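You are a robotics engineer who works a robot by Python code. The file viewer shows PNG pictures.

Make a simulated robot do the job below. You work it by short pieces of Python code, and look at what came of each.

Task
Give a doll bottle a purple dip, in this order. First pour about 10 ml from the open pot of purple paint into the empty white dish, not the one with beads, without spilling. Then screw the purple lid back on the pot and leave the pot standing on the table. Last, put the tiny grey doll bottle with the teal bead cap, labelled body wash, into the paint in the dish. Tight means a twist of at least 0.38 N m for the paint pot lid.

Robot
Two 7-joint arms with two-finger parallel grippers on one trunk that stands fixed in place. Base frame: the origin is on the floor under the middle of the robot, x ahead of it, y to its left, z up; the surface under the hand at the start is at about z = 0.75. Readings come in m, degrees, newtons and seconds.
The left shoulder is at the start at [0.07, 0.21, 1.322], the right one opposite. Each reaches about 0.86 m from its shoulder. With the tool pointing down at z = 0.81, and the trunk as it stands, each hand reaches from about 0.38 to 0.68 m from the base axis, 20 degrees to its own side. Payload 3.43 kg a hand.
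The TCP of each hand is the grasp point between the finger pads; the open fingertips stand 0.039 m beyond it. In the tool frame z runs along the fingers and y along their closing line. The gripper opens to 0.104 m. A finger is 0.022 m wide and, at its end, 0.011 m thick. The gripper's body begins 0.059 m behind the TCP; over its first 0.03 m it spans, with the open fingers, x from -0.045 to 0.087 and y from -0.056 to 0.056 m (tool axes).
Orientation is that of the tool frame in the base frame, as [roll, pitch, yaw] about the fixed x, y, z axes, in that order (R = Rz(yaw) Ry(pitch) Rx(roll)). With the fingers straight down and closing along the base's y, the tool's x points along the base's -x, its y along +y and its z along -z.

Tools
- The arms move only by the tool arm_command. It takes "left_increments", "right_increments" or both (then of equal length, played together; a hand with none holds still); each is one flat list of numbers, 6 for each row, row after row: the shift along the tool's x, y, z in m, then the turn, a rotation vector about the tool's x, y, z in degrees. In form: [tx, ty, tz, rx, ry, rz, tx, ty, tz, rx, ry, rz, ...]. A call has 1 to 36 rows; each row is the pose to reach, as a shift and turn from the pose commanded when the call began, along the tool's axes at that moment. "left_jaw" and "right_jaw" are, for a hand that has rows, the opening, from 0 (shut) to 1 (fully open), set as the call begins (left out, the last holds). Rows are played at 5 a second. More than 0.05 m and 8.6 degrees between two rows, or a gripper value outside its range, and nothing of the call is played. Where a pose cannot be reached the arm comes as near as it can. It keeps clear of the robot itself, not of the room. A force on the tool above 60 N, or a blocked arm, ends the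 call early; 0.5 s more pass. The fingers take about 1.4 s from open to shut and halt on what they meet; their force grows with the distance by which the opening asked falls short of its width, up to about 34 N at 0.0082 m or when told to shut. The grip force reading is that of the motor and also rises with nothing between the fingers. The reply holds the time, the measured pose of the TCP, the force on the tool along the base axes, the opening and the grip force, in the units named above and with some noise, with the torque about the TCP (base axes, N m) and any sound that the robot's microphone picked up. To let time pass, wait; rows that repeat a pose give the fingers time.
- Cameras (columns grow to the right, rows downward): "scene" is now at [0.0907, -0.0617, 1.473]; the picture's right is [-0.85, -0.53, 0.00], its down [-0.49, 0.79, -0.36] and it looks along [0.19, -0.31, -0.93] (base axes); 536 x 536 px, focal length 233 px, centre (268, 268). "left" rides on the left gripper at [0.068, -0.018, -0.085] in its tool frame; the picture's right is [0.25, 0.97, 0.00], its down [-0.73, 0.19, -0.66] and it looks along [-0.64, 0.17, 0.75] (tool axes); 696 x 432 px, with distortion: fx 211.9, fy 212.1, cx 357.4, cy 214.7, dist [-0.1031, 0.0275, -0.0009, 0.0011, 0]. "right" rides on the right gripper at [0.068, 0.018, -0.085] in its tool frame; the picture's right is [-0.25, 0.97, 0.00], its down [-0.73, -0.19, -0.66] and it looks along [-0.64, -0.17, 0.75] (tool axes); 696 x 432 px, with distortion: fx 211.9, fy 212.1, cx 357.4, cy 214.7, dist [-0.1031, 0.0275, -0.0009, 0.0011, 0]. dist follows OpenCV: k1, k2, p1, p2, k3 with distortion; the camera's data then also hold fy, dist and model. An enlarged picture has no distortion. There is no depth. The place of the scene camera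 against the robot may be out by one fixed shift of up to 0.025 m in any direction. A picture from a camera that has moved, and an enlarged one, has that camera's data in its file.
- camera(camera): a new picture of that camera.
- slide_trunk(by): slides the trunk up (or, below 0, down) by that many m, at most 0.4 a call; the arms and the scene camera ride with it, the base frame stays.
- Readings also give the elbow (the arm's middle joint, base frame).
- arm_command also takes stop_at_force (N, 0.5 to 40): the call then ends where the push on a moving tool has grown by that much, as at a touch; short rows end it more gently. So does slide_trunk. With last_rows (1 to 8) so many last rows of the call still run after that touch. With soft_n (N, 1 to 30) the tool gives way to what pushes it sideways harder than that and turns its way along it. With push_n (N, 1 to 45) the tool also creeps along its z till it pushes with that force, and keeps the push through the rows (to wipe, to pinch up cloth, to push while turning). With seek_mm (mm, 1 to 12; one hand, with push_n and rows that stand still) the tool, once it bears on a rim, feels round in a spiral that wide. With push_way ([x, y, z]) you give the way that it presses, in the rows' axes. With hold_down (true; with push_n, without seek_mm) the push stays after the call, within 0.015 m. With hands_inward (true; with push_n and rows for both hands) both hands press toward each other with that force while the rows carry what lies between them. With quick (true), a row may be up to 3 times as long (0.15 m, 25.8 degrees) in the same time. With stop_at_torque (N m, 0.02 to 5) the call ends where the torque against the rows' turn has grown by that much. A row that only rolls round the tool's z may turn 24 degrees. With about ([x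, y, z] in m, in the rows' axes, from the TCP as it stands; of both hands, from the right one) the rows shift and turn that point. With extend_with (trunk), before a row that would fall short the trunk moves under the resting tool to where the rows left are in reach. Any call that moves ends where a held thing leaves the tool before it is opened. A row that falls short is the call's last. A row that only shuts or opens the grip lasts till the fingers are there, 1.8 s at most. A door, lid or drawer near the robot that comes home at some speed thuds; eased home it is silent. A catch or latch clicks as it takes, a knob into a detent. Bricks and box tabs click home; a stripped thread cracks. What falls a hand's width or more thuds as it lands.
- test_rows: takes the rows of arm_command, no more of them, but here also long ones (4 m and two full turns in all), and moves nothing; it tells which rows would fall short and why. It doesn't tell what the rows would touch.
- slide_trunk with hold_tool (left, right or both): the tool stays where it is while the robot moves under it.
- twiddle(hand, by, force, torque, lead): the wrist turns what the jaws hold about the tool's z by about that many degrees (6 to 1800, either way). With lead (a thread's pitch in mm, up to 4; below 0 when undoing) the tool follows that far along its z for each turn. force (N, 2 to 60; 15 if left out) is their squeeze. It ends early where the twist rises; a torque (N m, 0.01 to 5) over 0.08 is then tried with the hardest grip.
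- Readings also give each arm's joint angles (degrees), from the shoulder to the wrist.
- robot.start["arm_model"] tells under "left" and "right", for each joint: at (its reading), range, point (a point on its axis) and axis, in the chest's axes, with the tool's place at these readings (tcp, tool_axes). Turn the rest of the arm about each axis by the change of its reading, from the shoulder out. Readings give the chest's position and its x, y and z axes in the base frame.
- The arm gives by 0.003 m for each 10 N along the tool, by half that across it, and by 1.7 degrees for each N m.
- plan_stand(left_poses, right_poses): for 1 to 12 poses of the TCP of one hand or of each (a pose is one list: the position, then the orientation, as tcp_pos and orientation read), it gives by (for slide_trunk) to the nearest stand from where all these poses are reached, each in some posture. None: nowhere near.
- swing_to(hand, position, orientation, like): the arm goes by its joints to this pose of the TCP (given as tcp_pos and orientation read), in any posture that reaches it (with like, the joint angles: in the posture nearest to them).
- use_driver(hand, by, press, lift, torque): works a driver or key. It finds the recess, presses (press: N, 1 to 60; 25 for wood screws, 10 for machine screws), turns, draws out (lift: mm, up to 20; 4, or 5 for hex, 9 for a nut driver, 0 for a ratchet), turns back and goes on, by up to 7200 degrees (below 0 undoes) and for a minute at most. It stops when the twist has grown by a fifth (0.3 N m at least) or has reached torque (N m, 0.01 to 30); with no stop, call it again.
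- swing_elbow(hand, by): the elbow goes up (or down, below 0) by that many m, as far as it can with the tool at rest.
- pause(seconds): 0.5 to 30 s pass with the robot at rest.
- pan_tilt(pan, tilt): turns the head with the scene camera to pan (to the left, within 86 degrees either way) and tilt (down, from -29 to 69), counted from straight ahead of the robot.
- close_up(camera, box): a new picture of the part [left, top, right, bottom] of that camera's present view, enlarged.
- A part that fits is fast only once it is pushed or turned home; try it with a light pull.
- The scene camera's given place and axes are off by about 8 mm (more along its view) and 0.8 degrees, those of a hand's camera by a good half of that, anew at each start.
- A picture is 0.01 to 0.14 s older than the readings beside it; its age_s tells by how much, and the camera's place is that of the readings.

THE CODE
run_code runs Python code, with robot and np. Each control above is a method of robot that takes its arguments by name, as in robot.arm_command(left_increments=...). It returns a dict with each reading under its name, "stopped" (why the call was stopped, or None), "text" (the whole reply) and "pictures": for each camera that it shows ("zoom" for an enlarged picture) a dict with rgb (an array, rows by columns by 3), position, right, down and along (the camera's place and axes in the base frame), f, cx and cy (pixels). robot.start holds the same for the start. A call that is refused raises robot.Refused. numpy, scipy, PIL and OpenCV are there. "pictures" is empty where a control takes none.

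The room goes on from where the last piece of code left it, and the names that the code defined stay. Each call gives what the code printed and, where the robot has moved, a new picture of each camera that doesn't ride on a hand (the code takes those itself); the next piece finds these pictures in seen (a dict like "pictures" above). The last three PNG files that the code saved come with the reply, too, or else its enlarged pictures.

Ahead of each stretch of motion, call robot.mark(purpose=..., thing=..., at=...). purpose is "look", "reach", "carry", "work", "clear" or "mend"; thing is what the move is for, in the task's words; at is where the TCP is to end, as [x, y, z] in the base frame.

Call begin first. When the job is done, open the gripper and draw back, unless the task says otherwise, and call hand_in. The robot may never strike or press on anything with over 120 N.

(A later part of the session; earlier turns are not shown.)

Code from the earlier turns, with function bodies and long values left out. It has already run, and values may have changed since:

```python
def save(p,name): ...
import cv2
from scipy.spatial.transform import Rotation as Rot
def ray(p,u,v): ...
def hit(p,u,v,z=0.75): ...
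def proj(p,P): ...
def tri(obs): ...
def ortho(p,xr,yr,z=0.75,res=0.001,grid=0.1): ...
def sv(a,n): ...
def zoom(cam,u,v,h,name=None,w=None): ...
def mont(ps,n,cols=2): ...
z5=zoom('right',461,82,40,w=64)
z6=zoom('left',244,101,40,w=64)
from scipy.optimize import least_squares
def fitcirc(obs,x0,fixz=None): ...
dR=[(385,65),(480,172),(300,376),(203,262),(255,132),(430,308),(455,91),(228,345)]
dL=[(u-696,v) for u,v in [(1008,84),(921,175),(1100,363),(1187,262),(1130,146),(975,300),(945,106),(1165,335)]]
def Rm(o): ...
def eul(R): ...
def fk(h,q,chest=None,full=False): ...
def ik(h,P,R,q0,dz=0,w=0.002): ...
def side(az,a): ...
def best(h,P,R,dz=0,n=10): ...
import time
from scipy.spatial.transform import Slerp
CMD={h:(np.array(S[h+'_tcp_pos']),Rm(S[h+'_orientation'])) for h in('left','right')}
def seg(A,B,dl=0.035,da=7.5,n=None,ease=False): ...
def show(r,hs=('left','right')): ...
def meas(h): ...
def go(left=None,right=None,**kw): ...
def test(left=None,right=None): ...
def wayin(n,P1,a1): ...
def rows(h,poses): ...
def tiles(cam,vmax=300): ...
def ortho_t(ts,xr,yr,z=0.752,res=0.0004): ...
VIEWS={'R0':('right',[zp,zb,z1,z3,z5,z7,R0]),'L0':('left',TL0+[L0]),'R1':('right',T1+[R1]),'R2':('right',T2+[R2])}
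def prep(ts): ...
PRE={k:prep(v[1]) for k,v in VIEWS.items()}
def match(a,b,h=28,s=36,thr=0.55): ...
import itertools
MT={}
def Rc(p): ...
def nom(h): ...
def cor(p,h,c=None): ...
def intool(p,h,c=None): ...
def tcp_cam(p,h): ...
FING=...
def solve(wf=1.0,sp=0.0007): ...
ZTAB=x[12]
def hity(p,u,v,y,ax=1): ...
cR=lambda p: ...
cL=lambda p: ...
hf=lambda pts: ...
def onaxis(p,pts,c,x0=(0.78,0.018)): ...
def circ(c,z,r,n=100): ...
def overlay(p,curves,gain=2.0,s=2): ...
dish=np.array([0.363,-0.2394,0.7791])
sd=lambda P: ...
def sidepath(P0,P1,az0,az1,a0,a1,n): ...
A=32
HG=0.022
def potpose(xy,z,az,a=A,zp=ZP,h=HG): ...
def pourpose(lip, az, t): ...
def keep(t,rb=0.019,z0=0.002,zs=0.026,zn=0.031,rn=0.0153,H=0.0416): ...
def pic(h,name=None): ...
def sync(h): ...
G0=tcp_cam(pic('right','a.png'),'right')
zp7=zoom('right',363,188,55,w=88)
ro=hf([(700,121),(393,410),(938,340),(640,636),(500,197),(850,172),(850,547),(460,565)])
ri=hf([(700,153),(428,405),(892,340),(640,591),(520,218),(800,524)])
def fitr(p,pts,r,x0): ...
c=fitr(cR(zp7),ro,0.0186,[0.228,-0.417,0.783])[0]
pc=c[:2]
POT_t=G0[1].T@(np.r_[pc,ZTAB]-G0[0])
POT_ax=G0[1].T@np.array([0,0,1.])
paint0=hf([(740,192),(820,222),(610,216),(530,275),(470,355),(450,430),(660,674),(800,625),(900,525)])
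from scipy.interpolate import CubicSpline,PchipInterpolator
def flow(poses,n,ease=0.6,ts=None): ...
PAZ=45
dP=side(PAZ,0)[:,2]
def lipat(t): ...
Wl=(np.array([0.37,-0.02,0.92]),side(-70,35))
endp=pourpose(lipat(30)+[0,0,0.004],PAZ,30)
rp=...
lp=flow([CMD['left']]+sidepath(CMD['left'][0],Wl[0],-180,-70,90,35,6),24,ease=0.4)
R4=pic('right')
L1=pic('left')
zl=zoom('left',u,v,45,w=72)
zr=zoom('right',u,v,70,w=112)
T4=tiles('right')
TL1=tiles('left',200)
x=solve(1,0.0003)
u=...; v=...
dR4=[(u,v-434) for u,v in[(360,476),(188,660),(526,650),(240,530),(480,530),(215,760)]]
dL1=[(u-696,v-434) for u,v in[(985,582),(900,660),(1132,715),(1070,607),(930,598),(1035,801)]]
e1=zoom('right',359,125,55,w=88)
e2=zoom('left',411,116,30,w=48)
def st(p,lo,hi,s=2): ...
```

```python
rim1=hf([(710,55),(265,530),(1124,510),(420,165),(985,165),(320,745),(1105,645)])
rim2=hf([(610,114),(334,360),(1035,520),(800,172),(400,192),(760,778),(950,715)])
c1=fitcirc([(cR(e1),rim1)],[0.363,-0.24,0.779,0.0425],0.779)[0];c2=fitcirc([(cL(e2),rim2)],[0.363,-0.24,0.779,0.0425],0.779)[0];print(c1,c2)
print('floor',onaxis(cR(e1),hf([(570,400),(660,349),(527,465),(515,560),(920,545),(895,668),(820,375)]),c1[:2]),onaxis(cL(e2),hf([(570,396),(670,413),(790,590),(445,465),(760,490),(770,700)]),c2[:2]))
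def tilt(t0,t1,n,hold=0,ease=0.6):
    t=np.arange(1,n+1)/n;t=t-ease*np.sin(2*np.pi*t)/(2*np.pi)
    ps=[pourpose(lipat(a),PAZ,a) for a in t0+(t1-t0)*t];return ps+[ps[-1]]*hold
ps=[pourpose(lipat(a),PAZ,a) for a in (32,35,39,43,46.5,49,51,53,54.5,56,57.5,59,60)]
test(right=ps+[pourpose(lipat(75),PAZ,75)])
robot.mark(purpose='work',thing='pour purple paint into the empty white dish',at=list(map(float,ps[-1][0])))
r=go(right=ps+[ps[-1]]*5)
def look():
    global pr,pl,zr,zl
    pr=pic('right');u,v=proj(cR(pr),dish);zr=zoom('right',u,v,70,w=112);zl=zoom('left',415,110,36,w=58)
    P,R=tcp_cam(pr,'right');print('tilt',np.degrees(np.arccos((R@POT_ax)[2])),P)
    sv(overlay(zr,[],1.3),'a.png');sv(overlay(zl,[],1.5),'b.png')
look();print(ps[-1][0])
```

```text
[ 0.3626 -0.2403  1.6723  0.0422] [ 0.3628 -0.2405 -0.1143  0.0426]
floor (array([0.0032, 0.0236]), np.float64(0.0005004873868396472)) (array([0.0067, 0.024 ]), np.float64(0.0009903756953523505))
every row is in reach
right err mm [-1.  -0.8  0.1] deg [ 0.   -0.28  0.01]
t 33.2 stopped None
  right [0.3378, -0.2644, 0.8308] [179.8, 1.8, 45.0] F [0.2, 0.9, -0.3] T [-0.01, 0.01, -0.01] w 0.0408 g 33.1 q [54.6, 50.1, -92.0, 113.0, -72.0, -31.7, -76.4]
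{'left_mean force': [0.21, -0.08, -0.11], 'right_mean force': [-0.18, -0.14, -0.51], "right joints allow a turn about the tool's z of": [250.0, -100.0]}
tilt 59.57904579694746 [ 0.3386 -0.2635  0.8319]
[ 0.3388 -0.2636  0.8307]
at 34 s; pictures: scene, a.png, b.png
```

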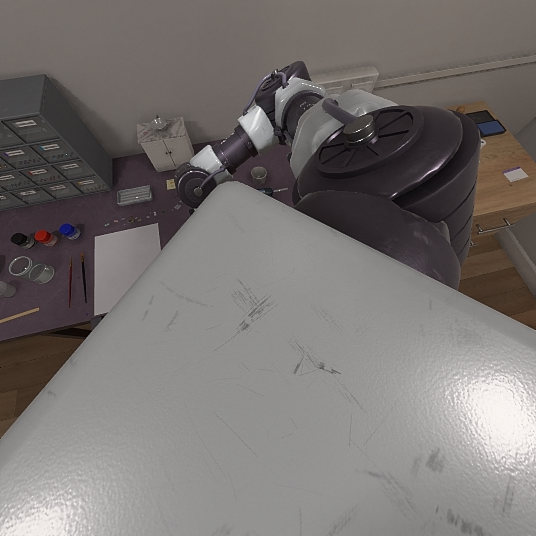

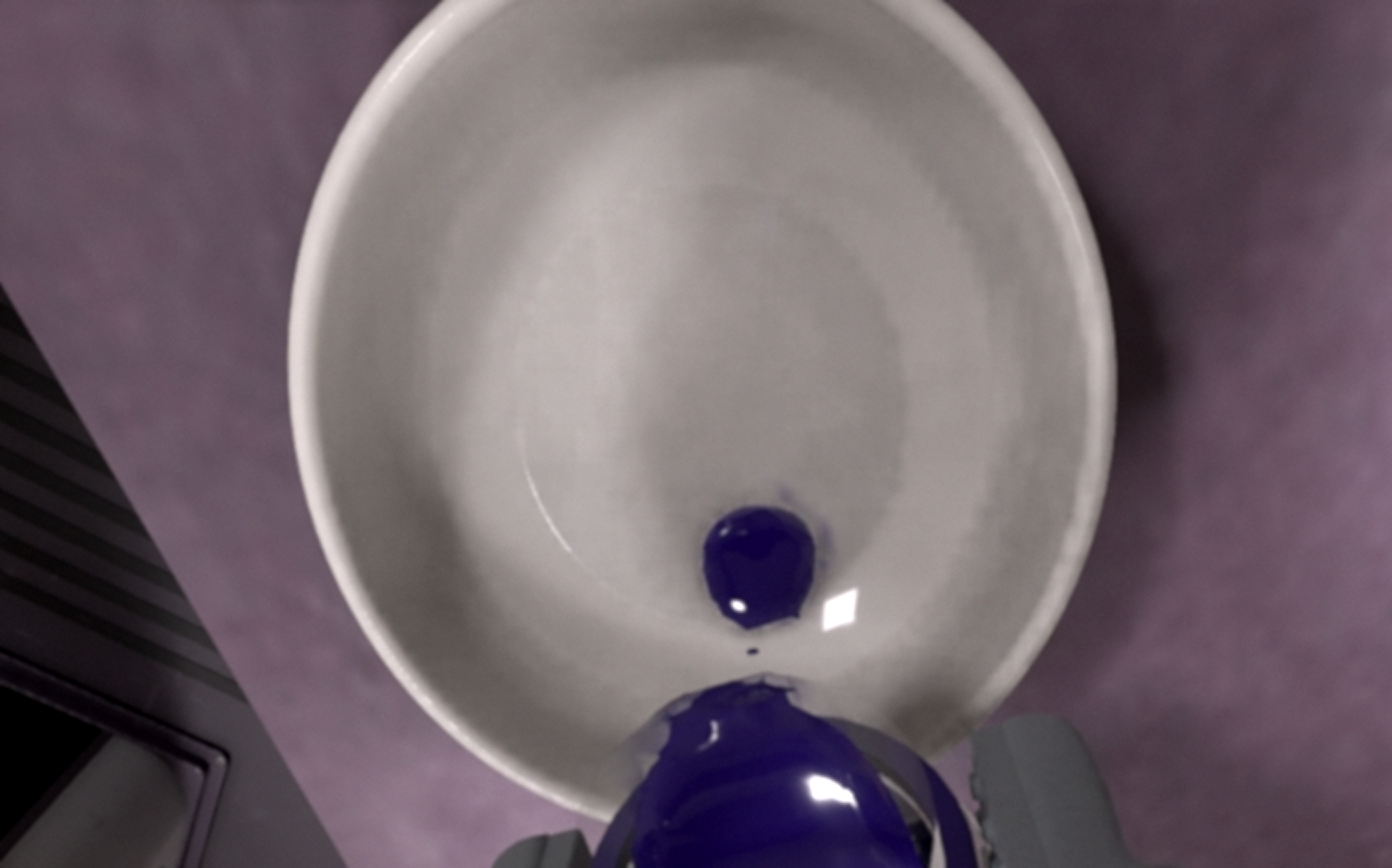

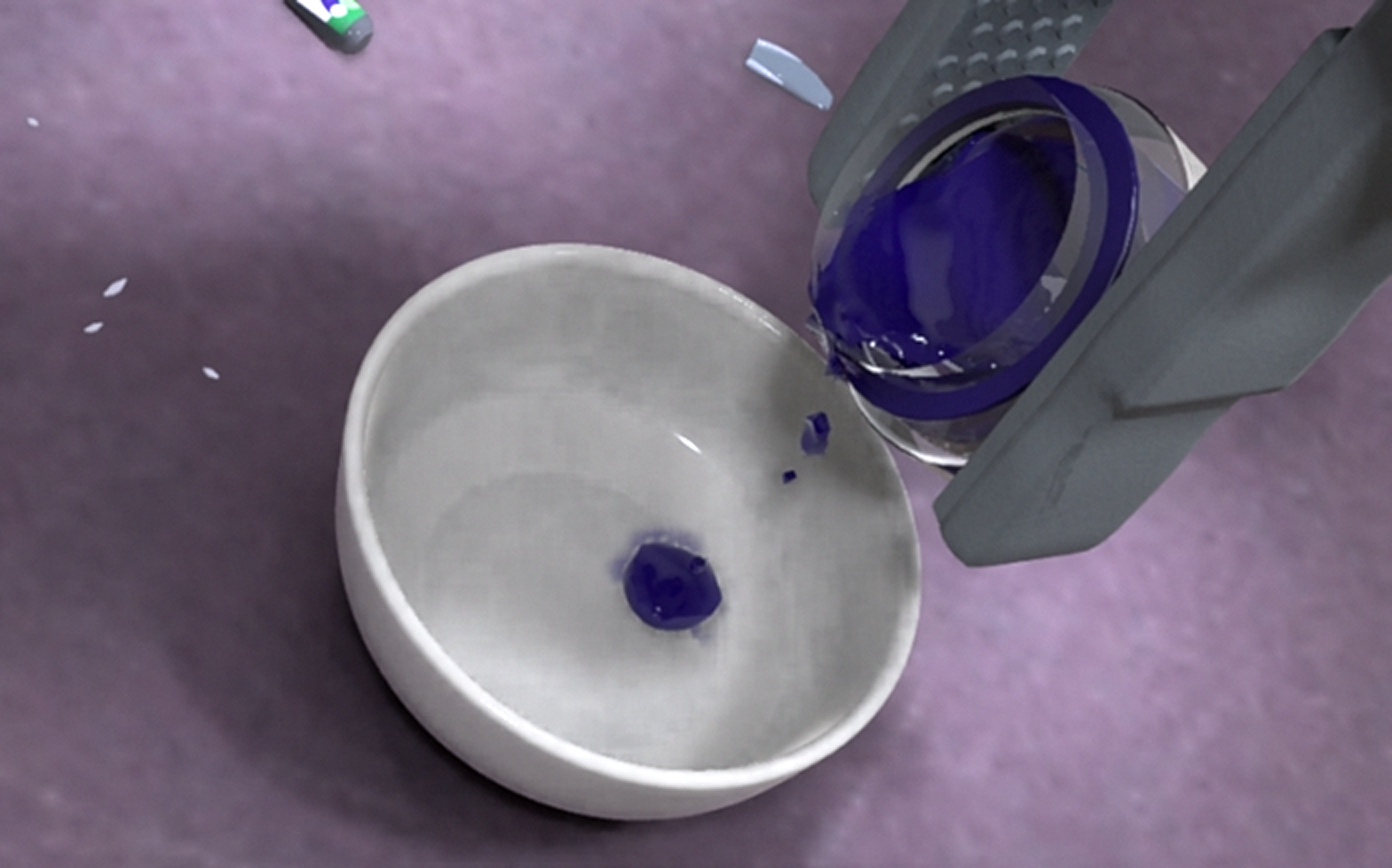

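```python
def lipat(t): return dish-np.interp(t,[60,68],[0.010,0.005])*dP+[0,0,0.0416*np.cos(np.radians(t))+0.0056*np.sin(np.radians(t))+0.006]
ps=tilt(60,68,7,hold=5)
robot.mark(purpose='work',thing='pour purple paint into the empty white dish',at=list(map(float,ps[-1][0])))
r=go(right=ps)
def look():
    global pr,pl,zr,zl
    pr=pic('right');u,v=proj(cR(pr),dish);zr=zoom('right',u,v+30,105,w=168);zl=zoom('left',415,110,36,w=58)
    P,R=tcp_cam(pr,'right');print('tilt',np.degrees(np.arccos((R@POT_ax)[2])),P)
    sv(overlay(zr,[],1.3),'a.png');sv(overlay(zl,[],1.5),'b.png')
def zoom(cam,u,v,h,name=None,w=None):
    w=w or h;W,H=(536,536) if cam=='scene' else (696,432)
    u=np.clip(u,w,W-w);v=np.clip(v,h,H-h)
    p=robot.close_up(camera=cam,box=[int(u-w),int(v-h),int(u+w),int(v+h)])['pictures']['zoom']
    if name: save(p,name)
    return p
look()
```

```text
right err mm [ 1.1 -0.7 -0.1] deg [ 0.28 -0.28 -0.1 ]
t 36.1 stopped None
  right [0.3454, -0.2588, 0.828] [-180.0, 9.6, 44.9] F [-1.0, 0.5, 0.0] T [-0.02, -0.01, 0.0] w 0.0408 g 33.2 q [64.8, 41.7, -105.4, 108.0, -74.0, -24.4, -68.1]
{'left_mean force': [0.09, 0.19, 0.03], 'right_mean force': [0.12, 0.0, -0.54], "right joints allow a turn about the tool's z of": [240.0, -110.0]}
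tilt 67.49219267260517 [ 0.3441 -0.2569  0.8281]
at 36 s; pictures: scene, a.png, b.png
```

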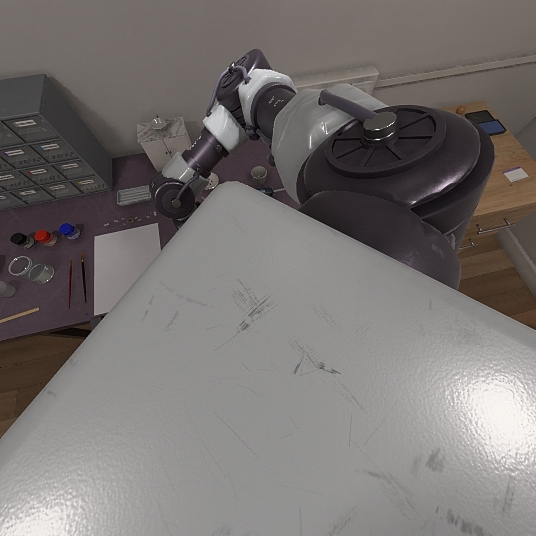

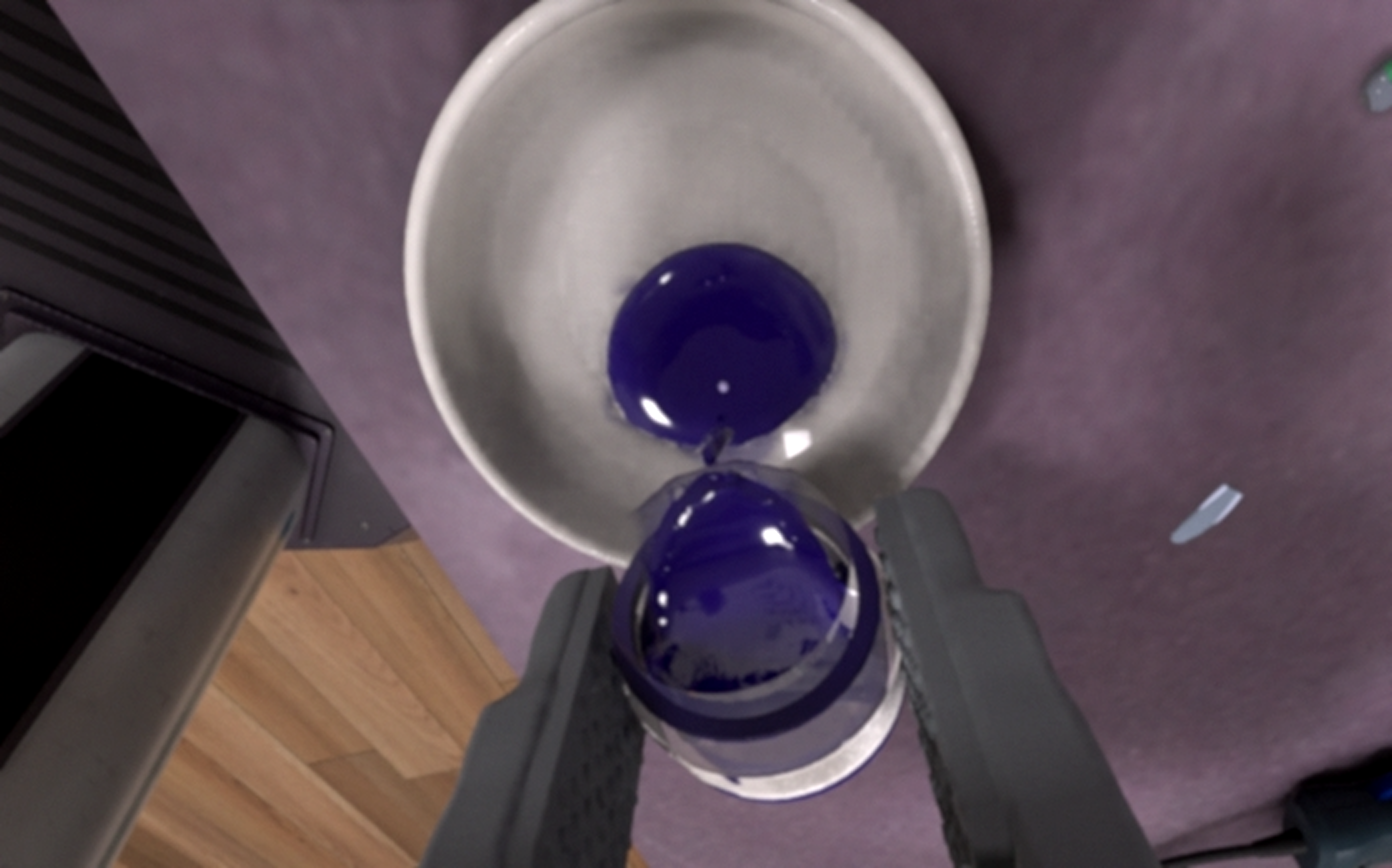

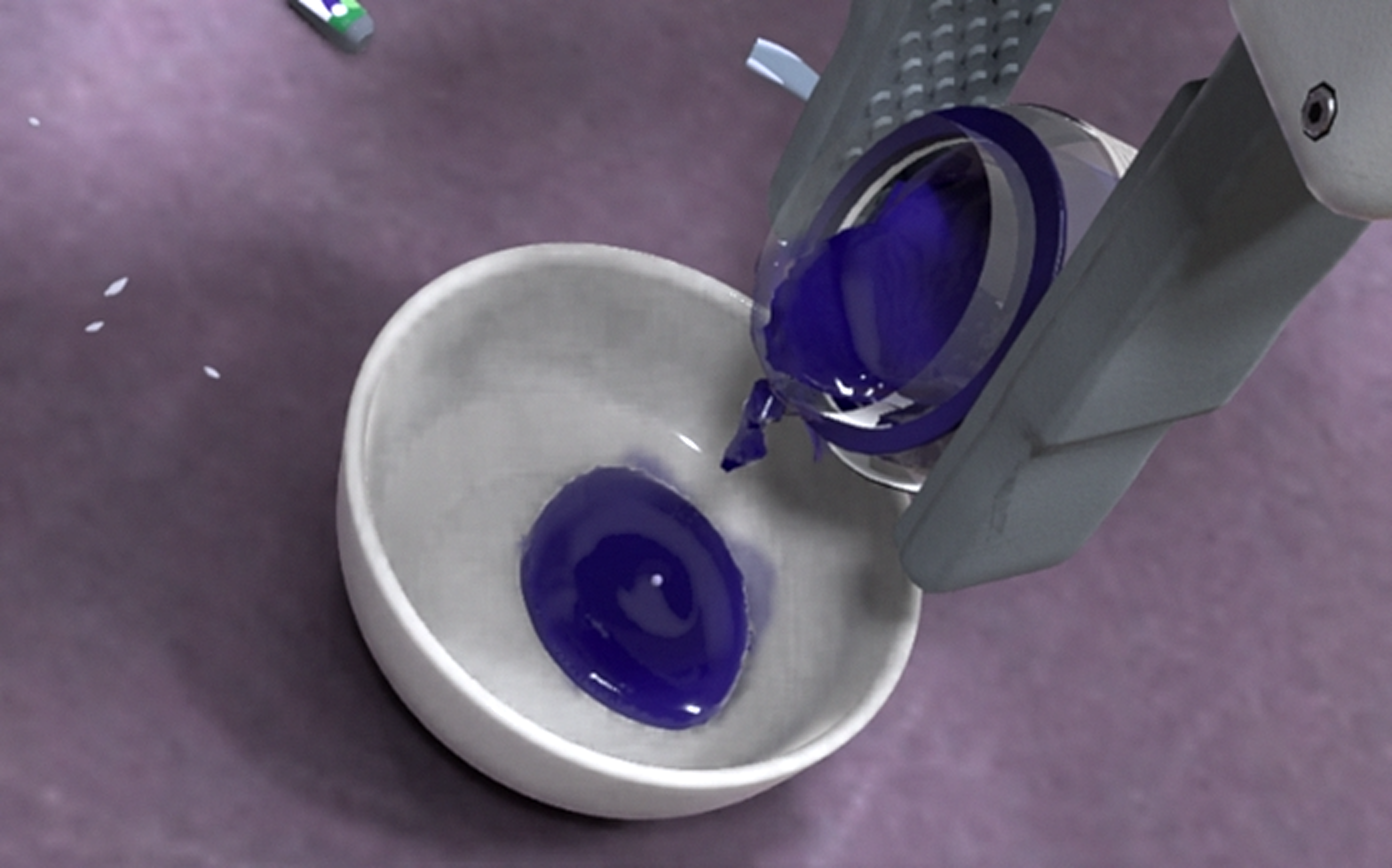

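```python
HIST=[(67.5,zr,zl)]
ps=tilt(68,72,4,hold=9)
robot.mark(purpose='work',thing='pour purple paint into the empty white dish',at=list(map(float,ps[-1][0])))
r=go(right=ps)
look();HIST.append((71.5,zr,zl))
```

```text
right err mm [-0.4 -0.1 -0. ] deg [ 0.14 -0.   -0.02]
t 39.2 stopped None
  right [0.3451, -0.257, 0.8269] [-179.9, 13.9, 45.0] F [0.0, 0.4, 0.4] T [0.02, 0.01, 0.03] w 0.0408 g 33.7 q [69.9, 36.9, -113.7, 105.2, -72.4, -19.2, -65.0]
{'left_mean force': [0.15, 0.07, -0.02], 'right_mean force': [-0.06, 0.19, -0.4], "right joints allow a turn about the tool's z of": [240.0, -110.0]}
tilt 71.75206530566166 [ 0.3451 -0.2555  0.8285]
at 40 s; pictures: scene, a.png, b.png
```

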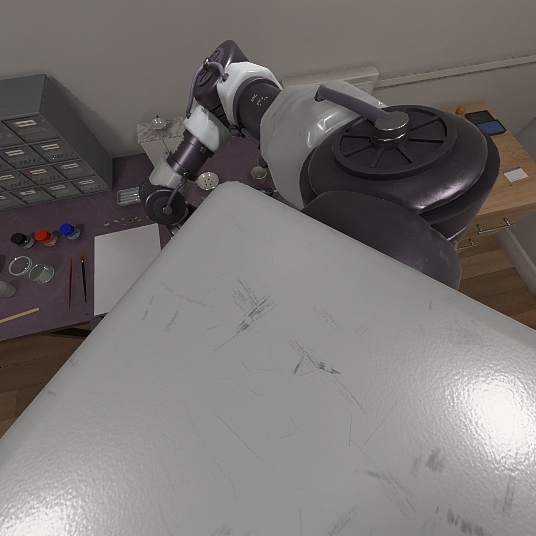

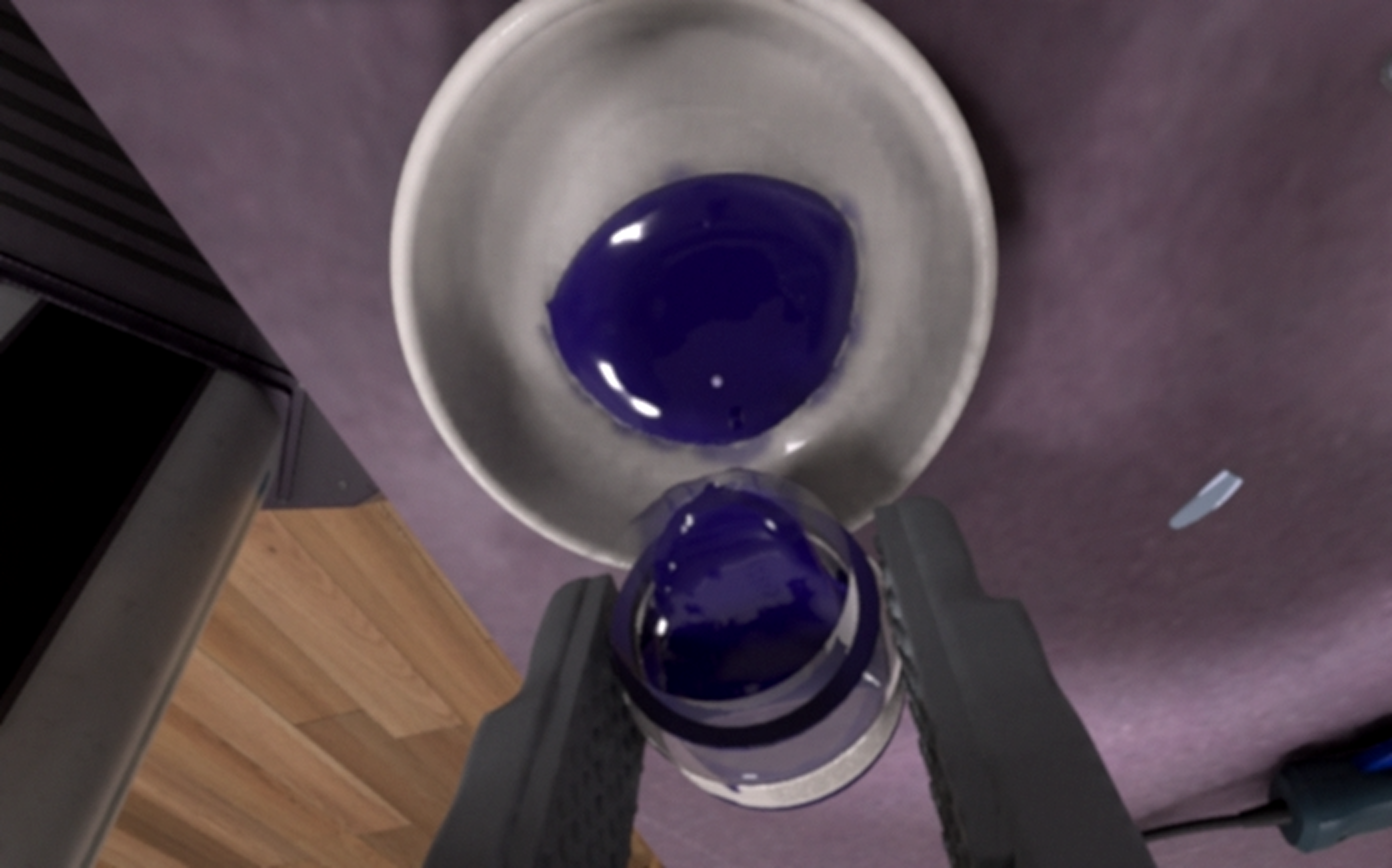

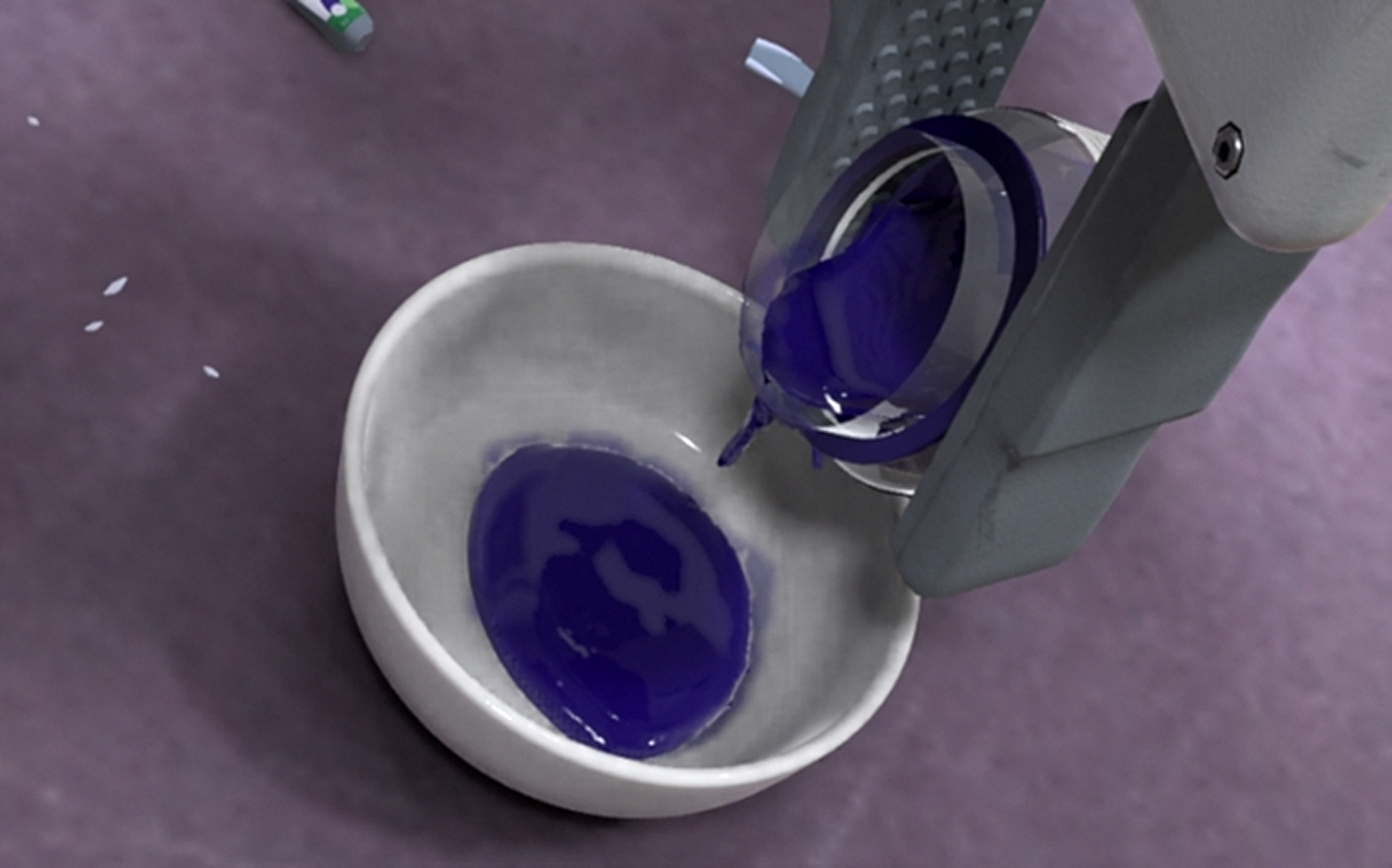

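```python
look();HIST.append((71.7,zr,zl))
def pool(p,z):
    im=ortho(p,(dish[0]-0.045,dish[0]+0.045),(dish[1]-0.045,dish[1]+0.045),z,0.0002,None)
    f=im.astype(float);m=((f[...,2]>1.35*f[...,1])&(f[...,1]<70)).astype(np.uint8)
    m=cv2.morphologyEx(m,cv2.MORPH_OPEN,np.ones((15,15)))
    cs,_=cv2.findContours(m,cv2.RETR_EXTERNAL,cv2.CHAIN_APPROX_NONE)
    c=max([c for c in cs if cv2.pointPolygonTest(c,(240,240),False)>0],key=cv2.contourArea);c=cv2.convexHull(c)
    return im,c,cv2.contourArea(c)*0.04/100
for t,a,b in HIST: print(t,pool(cR(a),0.756)[2],pool(cL(b),0.756)[2])
ims=[]
for z in (0.754,0.758,0.779):
    a,ca,_=pool(cR(zr),z) if z<0.77 else (ortho(cR(zr),(dish[0]-0.045,dish[0]+0.045),(dish[1]-0.045,dish[1]+0.045),z,0.0002,None),None,0)
    b,cb,_=pool(cL(zl),z) if z<0.77 else (ortho(cL(zl),(dish[0]-0.045,dish[0]+0.045),(dish[1]-0.045,dish[1]+0.045),z,0.0002,None),None,0)
    for i in(a,b):
        if ca is not None: cv2.drawContours(i,[ca],0,(255,255,0),1);cv2.drawContours(i,[cb],0,(0,255,0),1)
        cv2.circle(i,(225,225),212 if ca is None else 118,(255,0,0),1)
    ims+=[a,b]
mont([ims[i] for i in(0,2,4,1,3,5)],'c.png',3)
```

```text
tilt 71.75065466013237 [ 0.3452 -0.2554  0.8285]
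67.5 11.164200000000001 11.953199999999999
71.5 18.025 18.1006
71.7 19.8522 19.041600000000003
c.png tile 450 450
at 43 s; pictures: a.png, b.png, c.png
```

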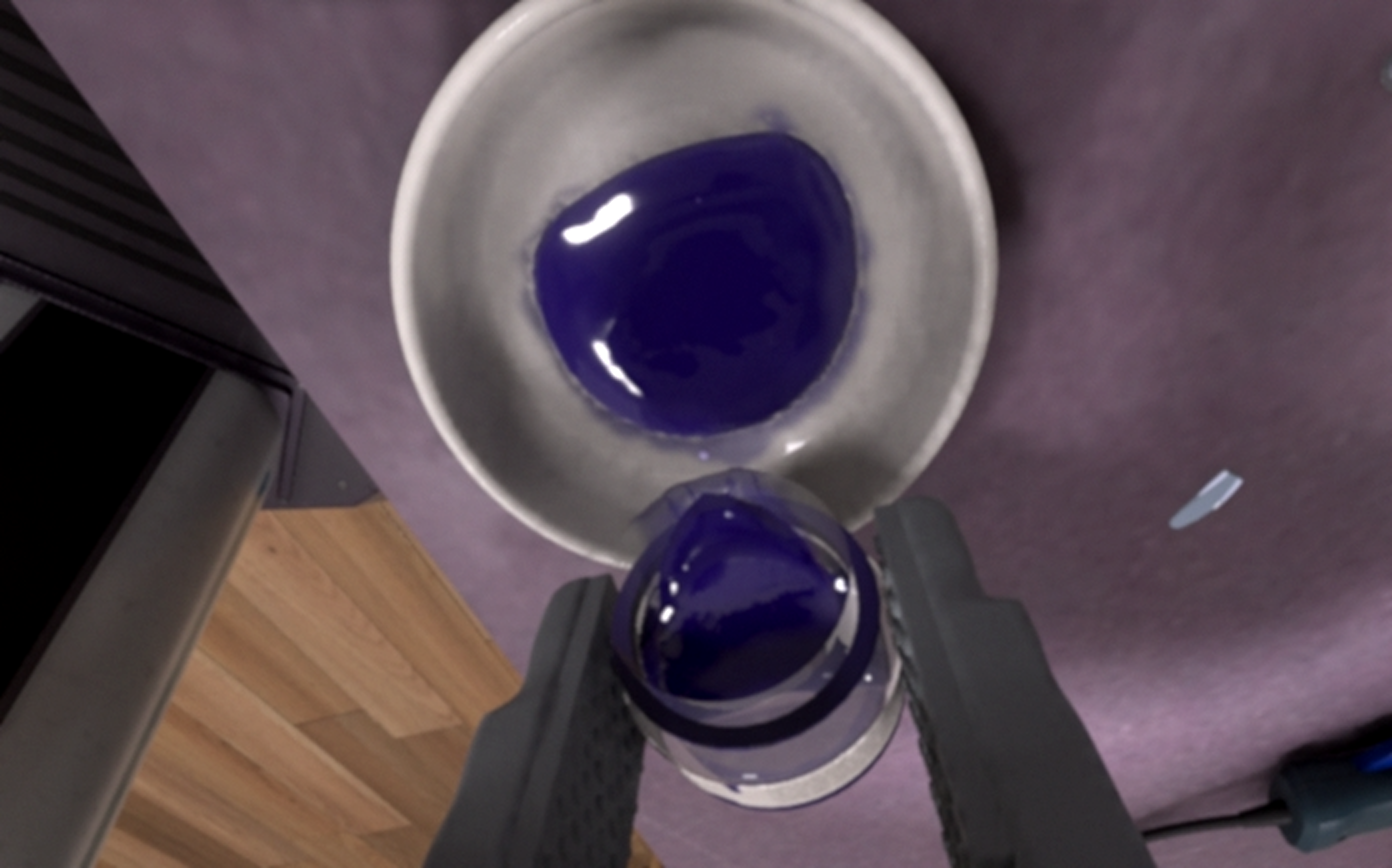

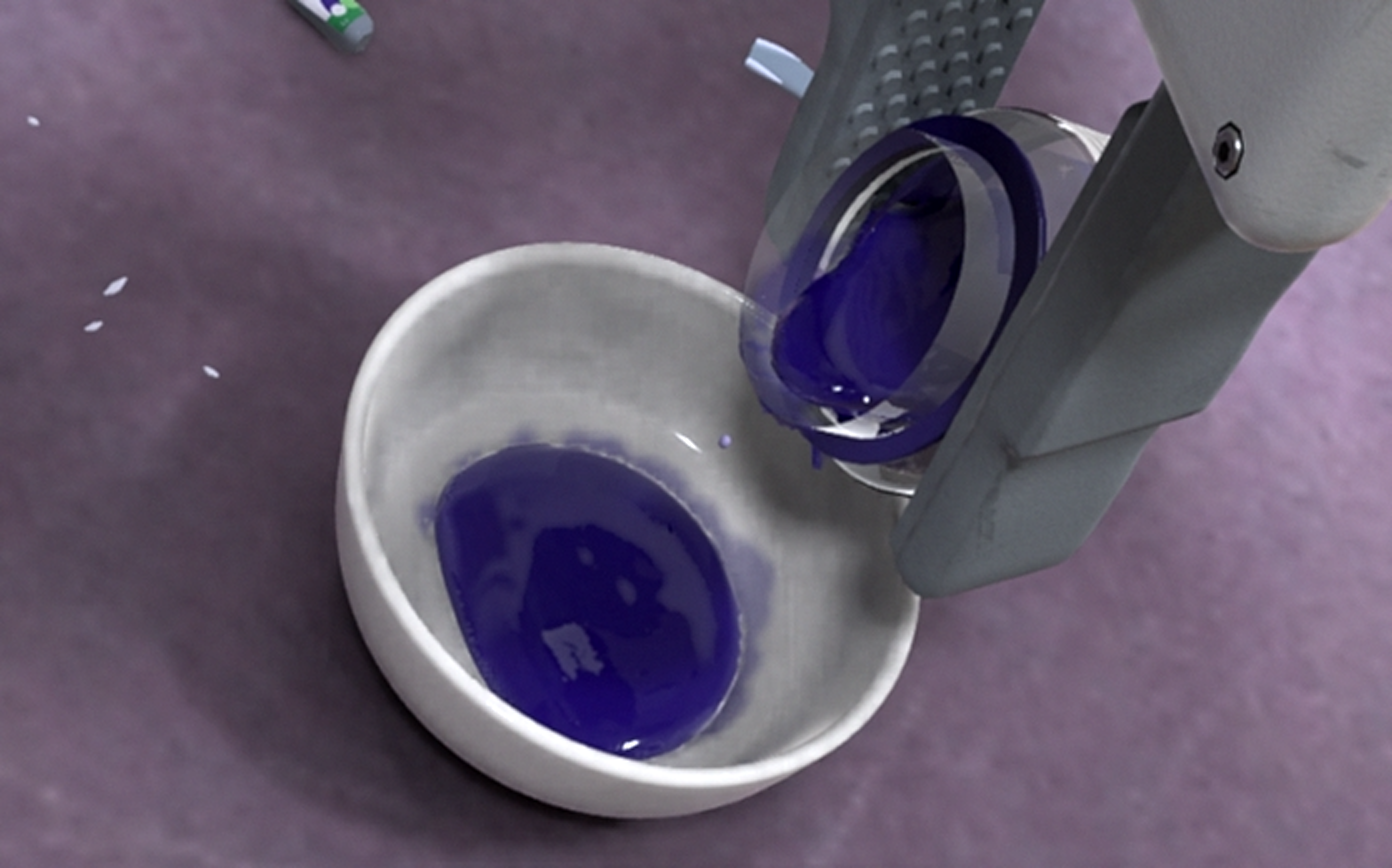

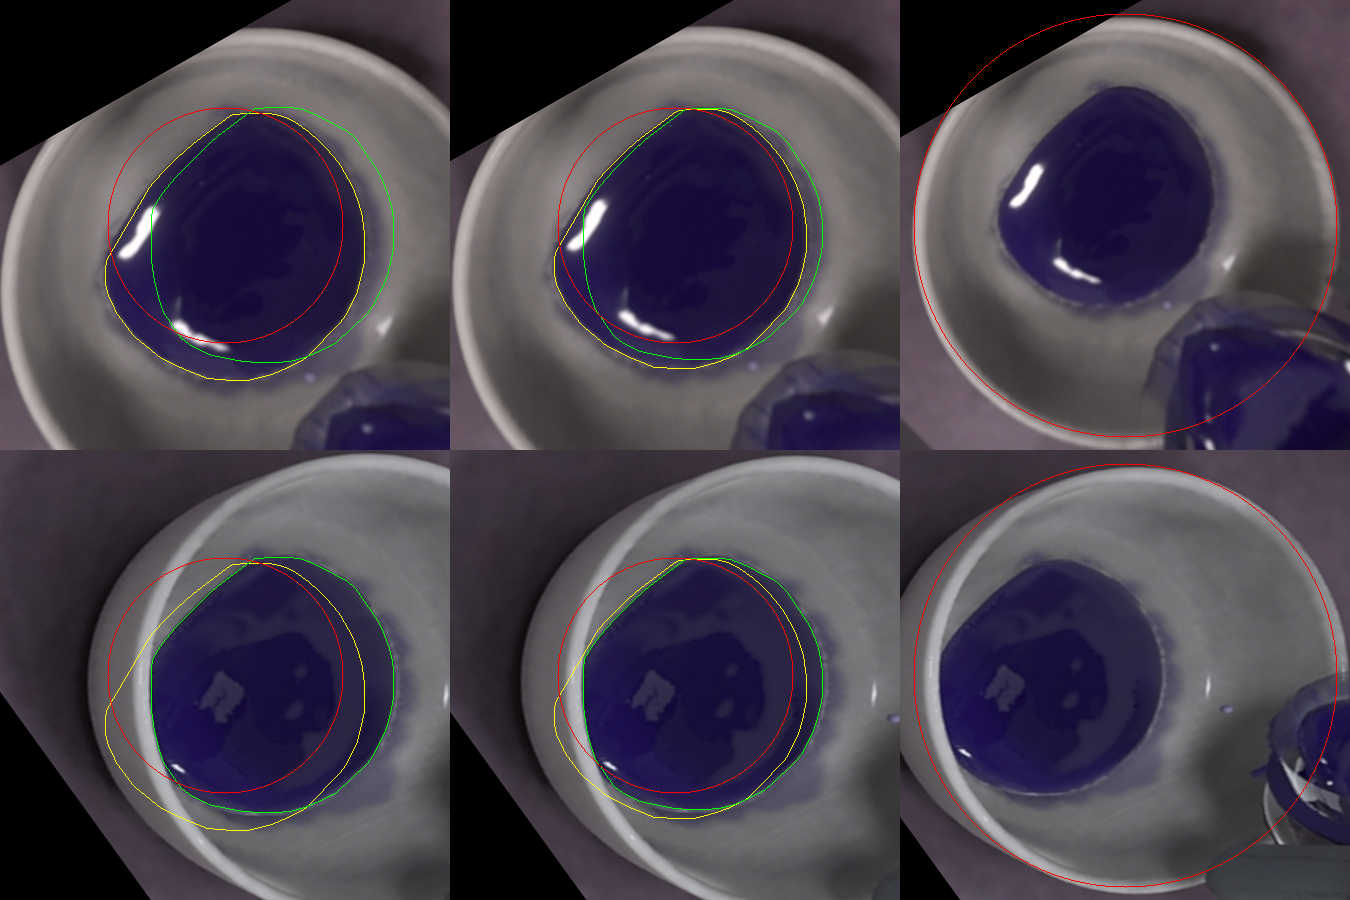

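```python
def keeph(t,hd,rb,rn,z0=0.002,zs=0.026,zn=0.031,H=0.0416):
    zs_=np.arange(z0,H,0.0001);r=np.interp(zs_,[0,zs,zn,1],[rb,rb,rn,rn]);t=np.radians(t)
    x0=rn-(H-zs_)/np.tan(t)-hd/np.sin(t);k=np.clip(x0/r,-1,1)
    return (r*r*(np.arccos(k)-k*np.sqrt(1-k*k))).sum()*0.0001*1e6
for rb,rn in((0.0185,0.014),(0.020,0.0153)):
    for hd in(0.003,0.005):
        V0=keeph(59.6,hd,rb,rn)+0.45
        print(rb,hd,'V0',round(V0,1),'level',round(V0*1e-6/np.pi/rb**2+0.002,4),'at39.5',round(V0-keeph(71.75,hd,rb,rn),1),[(t,round(float(V0-keeph(t,hd-0.0007,rb,rn)),1)) for t in(71.75,74,75,76,77,78)])
# dish geometry from the right camera alone
rimr=hf([(390,260),(997,270),(450,75),(935,75),(470,485),(935,460),(580,556),(520,2),(862,2)])
for zt in(0.779,):
    c=fitcirc([(cR(zr),rimr)],[0.363,-0.24,zt,0.0425],zt)[0];print(c)
    print('edge R',onaxis(cR(zr),hf([(535,270),(565,362),(625,418),(700,435),(780,412),(838,350),(857,260),(843,190)]),c[:2]))
    c=fitcirc([(cL(zl),hf([(565,241),(342,450),(740,293),(400,303),(690,789),(850,732),(905,650)]))],[0.363,-0.24,zt,0.0425],zt)[0];print(c)
    print('edge L',onaxis(cL(zl),hf([(470,464),(550,446),(640,472),(705,535),(738,630),(715,715)]),c[:2]))
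```

```text
0.0185 0.003 V0 21.1 level 0.0216 at39.5 7.8 [(71.75, 8.7), (74, 9.9), (75, 10.5), (76, 11.0), (77, 11.5), (78, 12.0)]
0.0185 0.005 V0 23.9 level 0.0242 at39.5 8.0 [(71.75, 8.9), (74, 10.2), (75, 10.7), (76, 11.3), (77, 11.8), (78, 12.3)]
0.02 0.003 V0 22.7 level 0.02 at39.5 8.5 [(71.75, 9.5), (74, 10.8), (75, 11.3), (76, 11.9), (77, 12.4), (78, 12.9)]
0.02 0.005 V0 25.8 level 0.0225 at39.5 8.7 [(71.75, 9.8), (74, 11.1), (75, 11.7), (76, 12.3), (77, 12.9), (78, 13.4)]
[ 0.3609 -0.2398  0.7755  0.0433]
edge R (array([0.0067, 0.0263]), np.float64(0.00027031553490210734))
[ 0.3623 -0.2414  3.459   0.0426]
edge L (array([0.009 , 0.0259]), np.float64(0.0003861393829334487))
at 43 s; pictures: none, as the robot has not moved
```

```python
ps=tilt(72,75.3,3,hold=20)
robot.mark(purpose='work',thing='pour purple paint into the empty white dish',at=list(map(float,ps[-1][0])))
r=go(right=ps)
zl_a=zoom('left',415,110,36,w=58)
ps=tilt(75.3,0,16,ease=0.5)
robot.mark(purpose='work',thing='right the pot of purple paint over the dish',at=list(map(float,ps[-1][0])))
r=go(right=ps)
zl=zoom('left',420,100,45,w=72)
mont([zl_a,zl],'b.png')
zp8=zoom('right',363,188,55,w=88);sv(overlay(zp8,[]),'a.png')
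```

```text
right err mm [1.  0.9 0.1] deg [-0.14  0.   -0.07]
t 47.6 stopped None
  right [0.3474, -0.2551, 0.8259] [179.9, 17.4, 44.9] F [0.0, -0.5, -0.4] T [0.01, 0.01, 0.01] w 0.0408 g 33.7 q [73.0, 32.6, -119.0, 102.7, -71.6, -14.8, -62.7]
{'left_mean force': [0.03, -0.03, 0.17], 'right_mean force': [-0.17, -0.02, -0.3], "right joints allow a turn about the tool's z of": [240.0, -110.0]}
right err mm [ 0.9 -0.9 -0.3] deg [ 0.21 -0.36  0.13]
t 51.4 stopped None
  right [0.3366, -0.2676, 0.8149] [179.8, -58.4, 45.3] F [0.4, -0.3, 0.7] T [-0.01, 0.02, 0.03] w 0.0408 g 33.4 q [31.4, 65.4, -114.1, 100.5, 37.5, 4.9, -131.8]
{"right joints allow a turn about the tool's z of": [310.0, -40.0]}
b.png tile 696 434
at 52 s; pictures: scene, b.png, a.png
```

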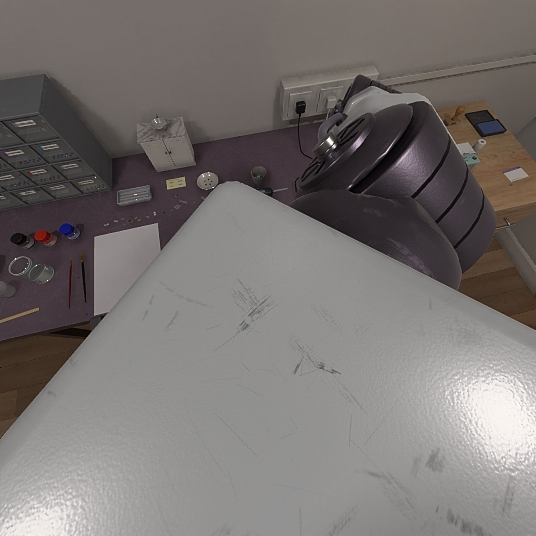

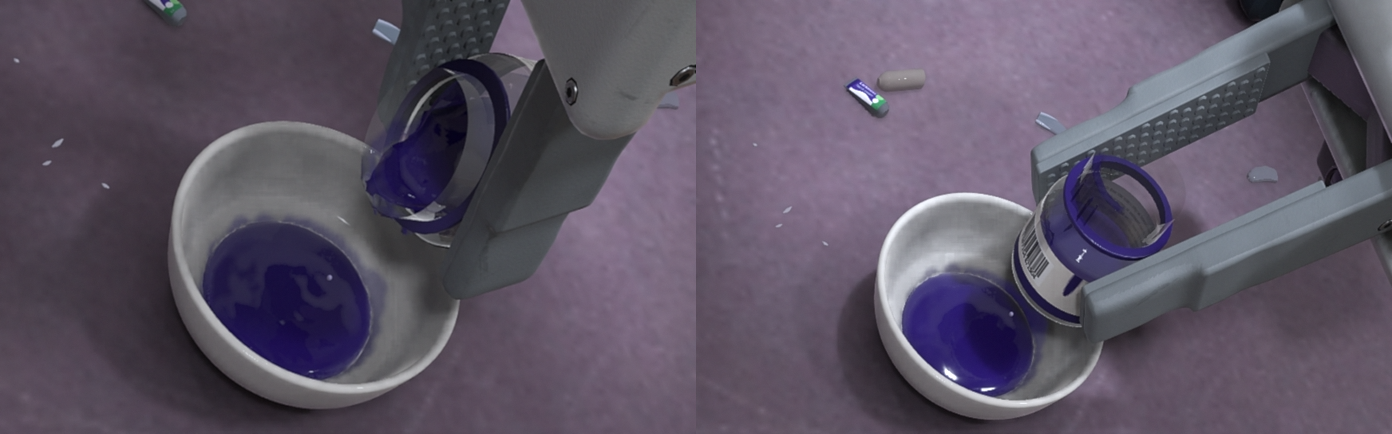

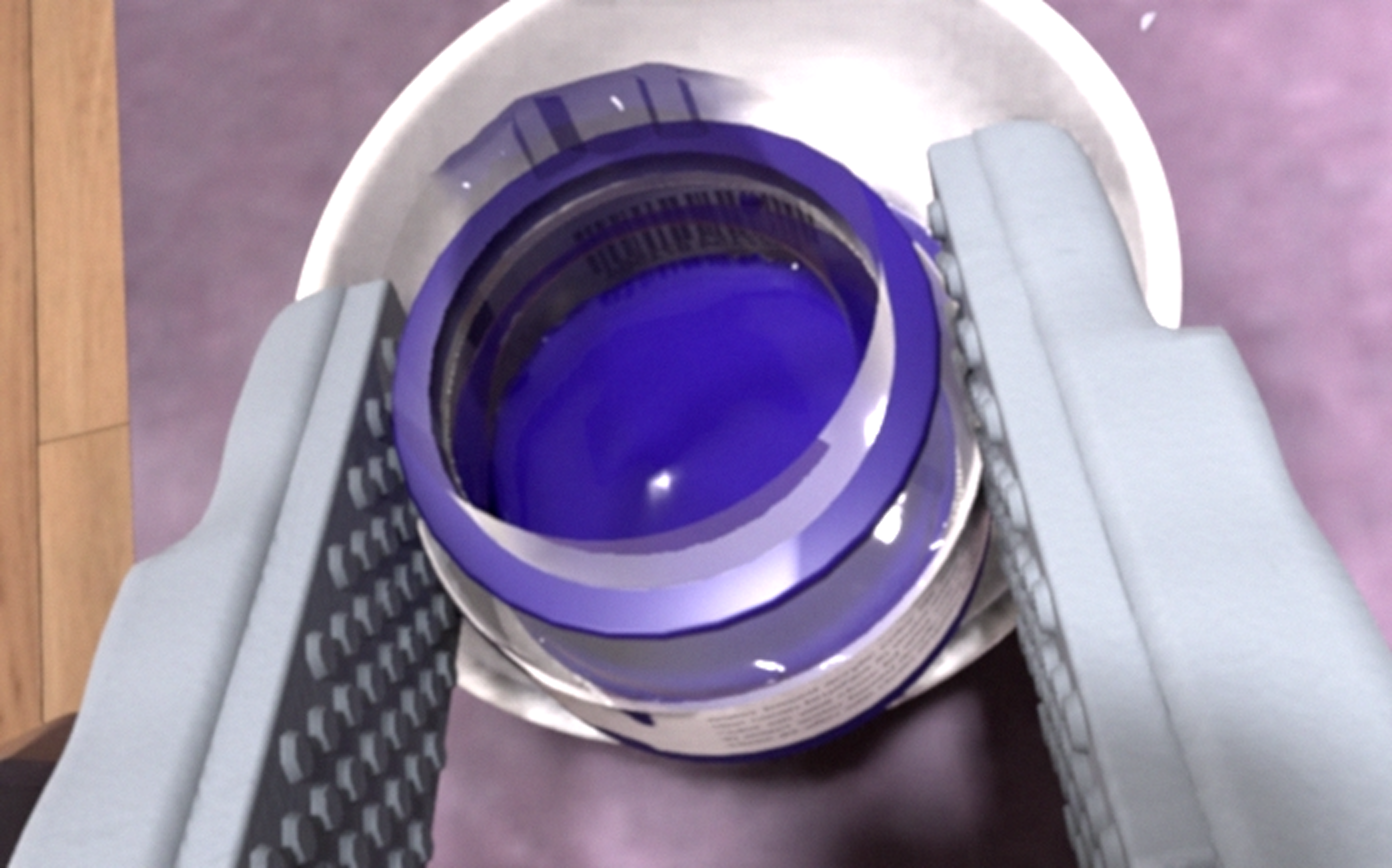

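```python
time.sleep(3)
zp9=zoom('right',363,188,55,w=88)
def lev(pts,r):
    return [round(least_squares(lambda z:np.linalg.norm(hit(cR(zp7),u,v,z[0])[:2]-pc)-r,[0.77]).x[0]-ZTAB,4) for u,v in pts]
pc=fitr(cR(zp7),ro,0.0186,[0.228,-0.417,0.783])[0];print(pc);pc=pc[:2]
for r_ in(0.0181,0.019):
    print(r_,np.array(lev(paint0[:6],r_)),np.array(lev(hf([(740,253),(815,272),(620,285),(550,335),(505,400),(493,460)]),r_)))
sv(overlay(dict(cR(zp7),rgb=zp9['rgb']),[circ(pc,ZTAB+z,0.0181,60) for z in(0.0228,0.015,0.012)],2.5),'a.png')
zl=zoom('left',425,103,26,w=42);sv(overlay(zl,[],1.8),'b.png')
```

```text
[ 0.2268 -0.4176  0.7829]
0.0181 [0.0243 0.0232 0.0237 0.0229 0.0231 0.0229] [0.015  0.0142 0.0143 0.0146 0.0147 0.0134]
0.019 [0.0227 0.0211 0.0224 0.0215 0.0215 0.0208] [0.0133 0.0121 0.0128 0.013  0.0129 0.0112]
at 54 s; pictures: a.png, b.png
```

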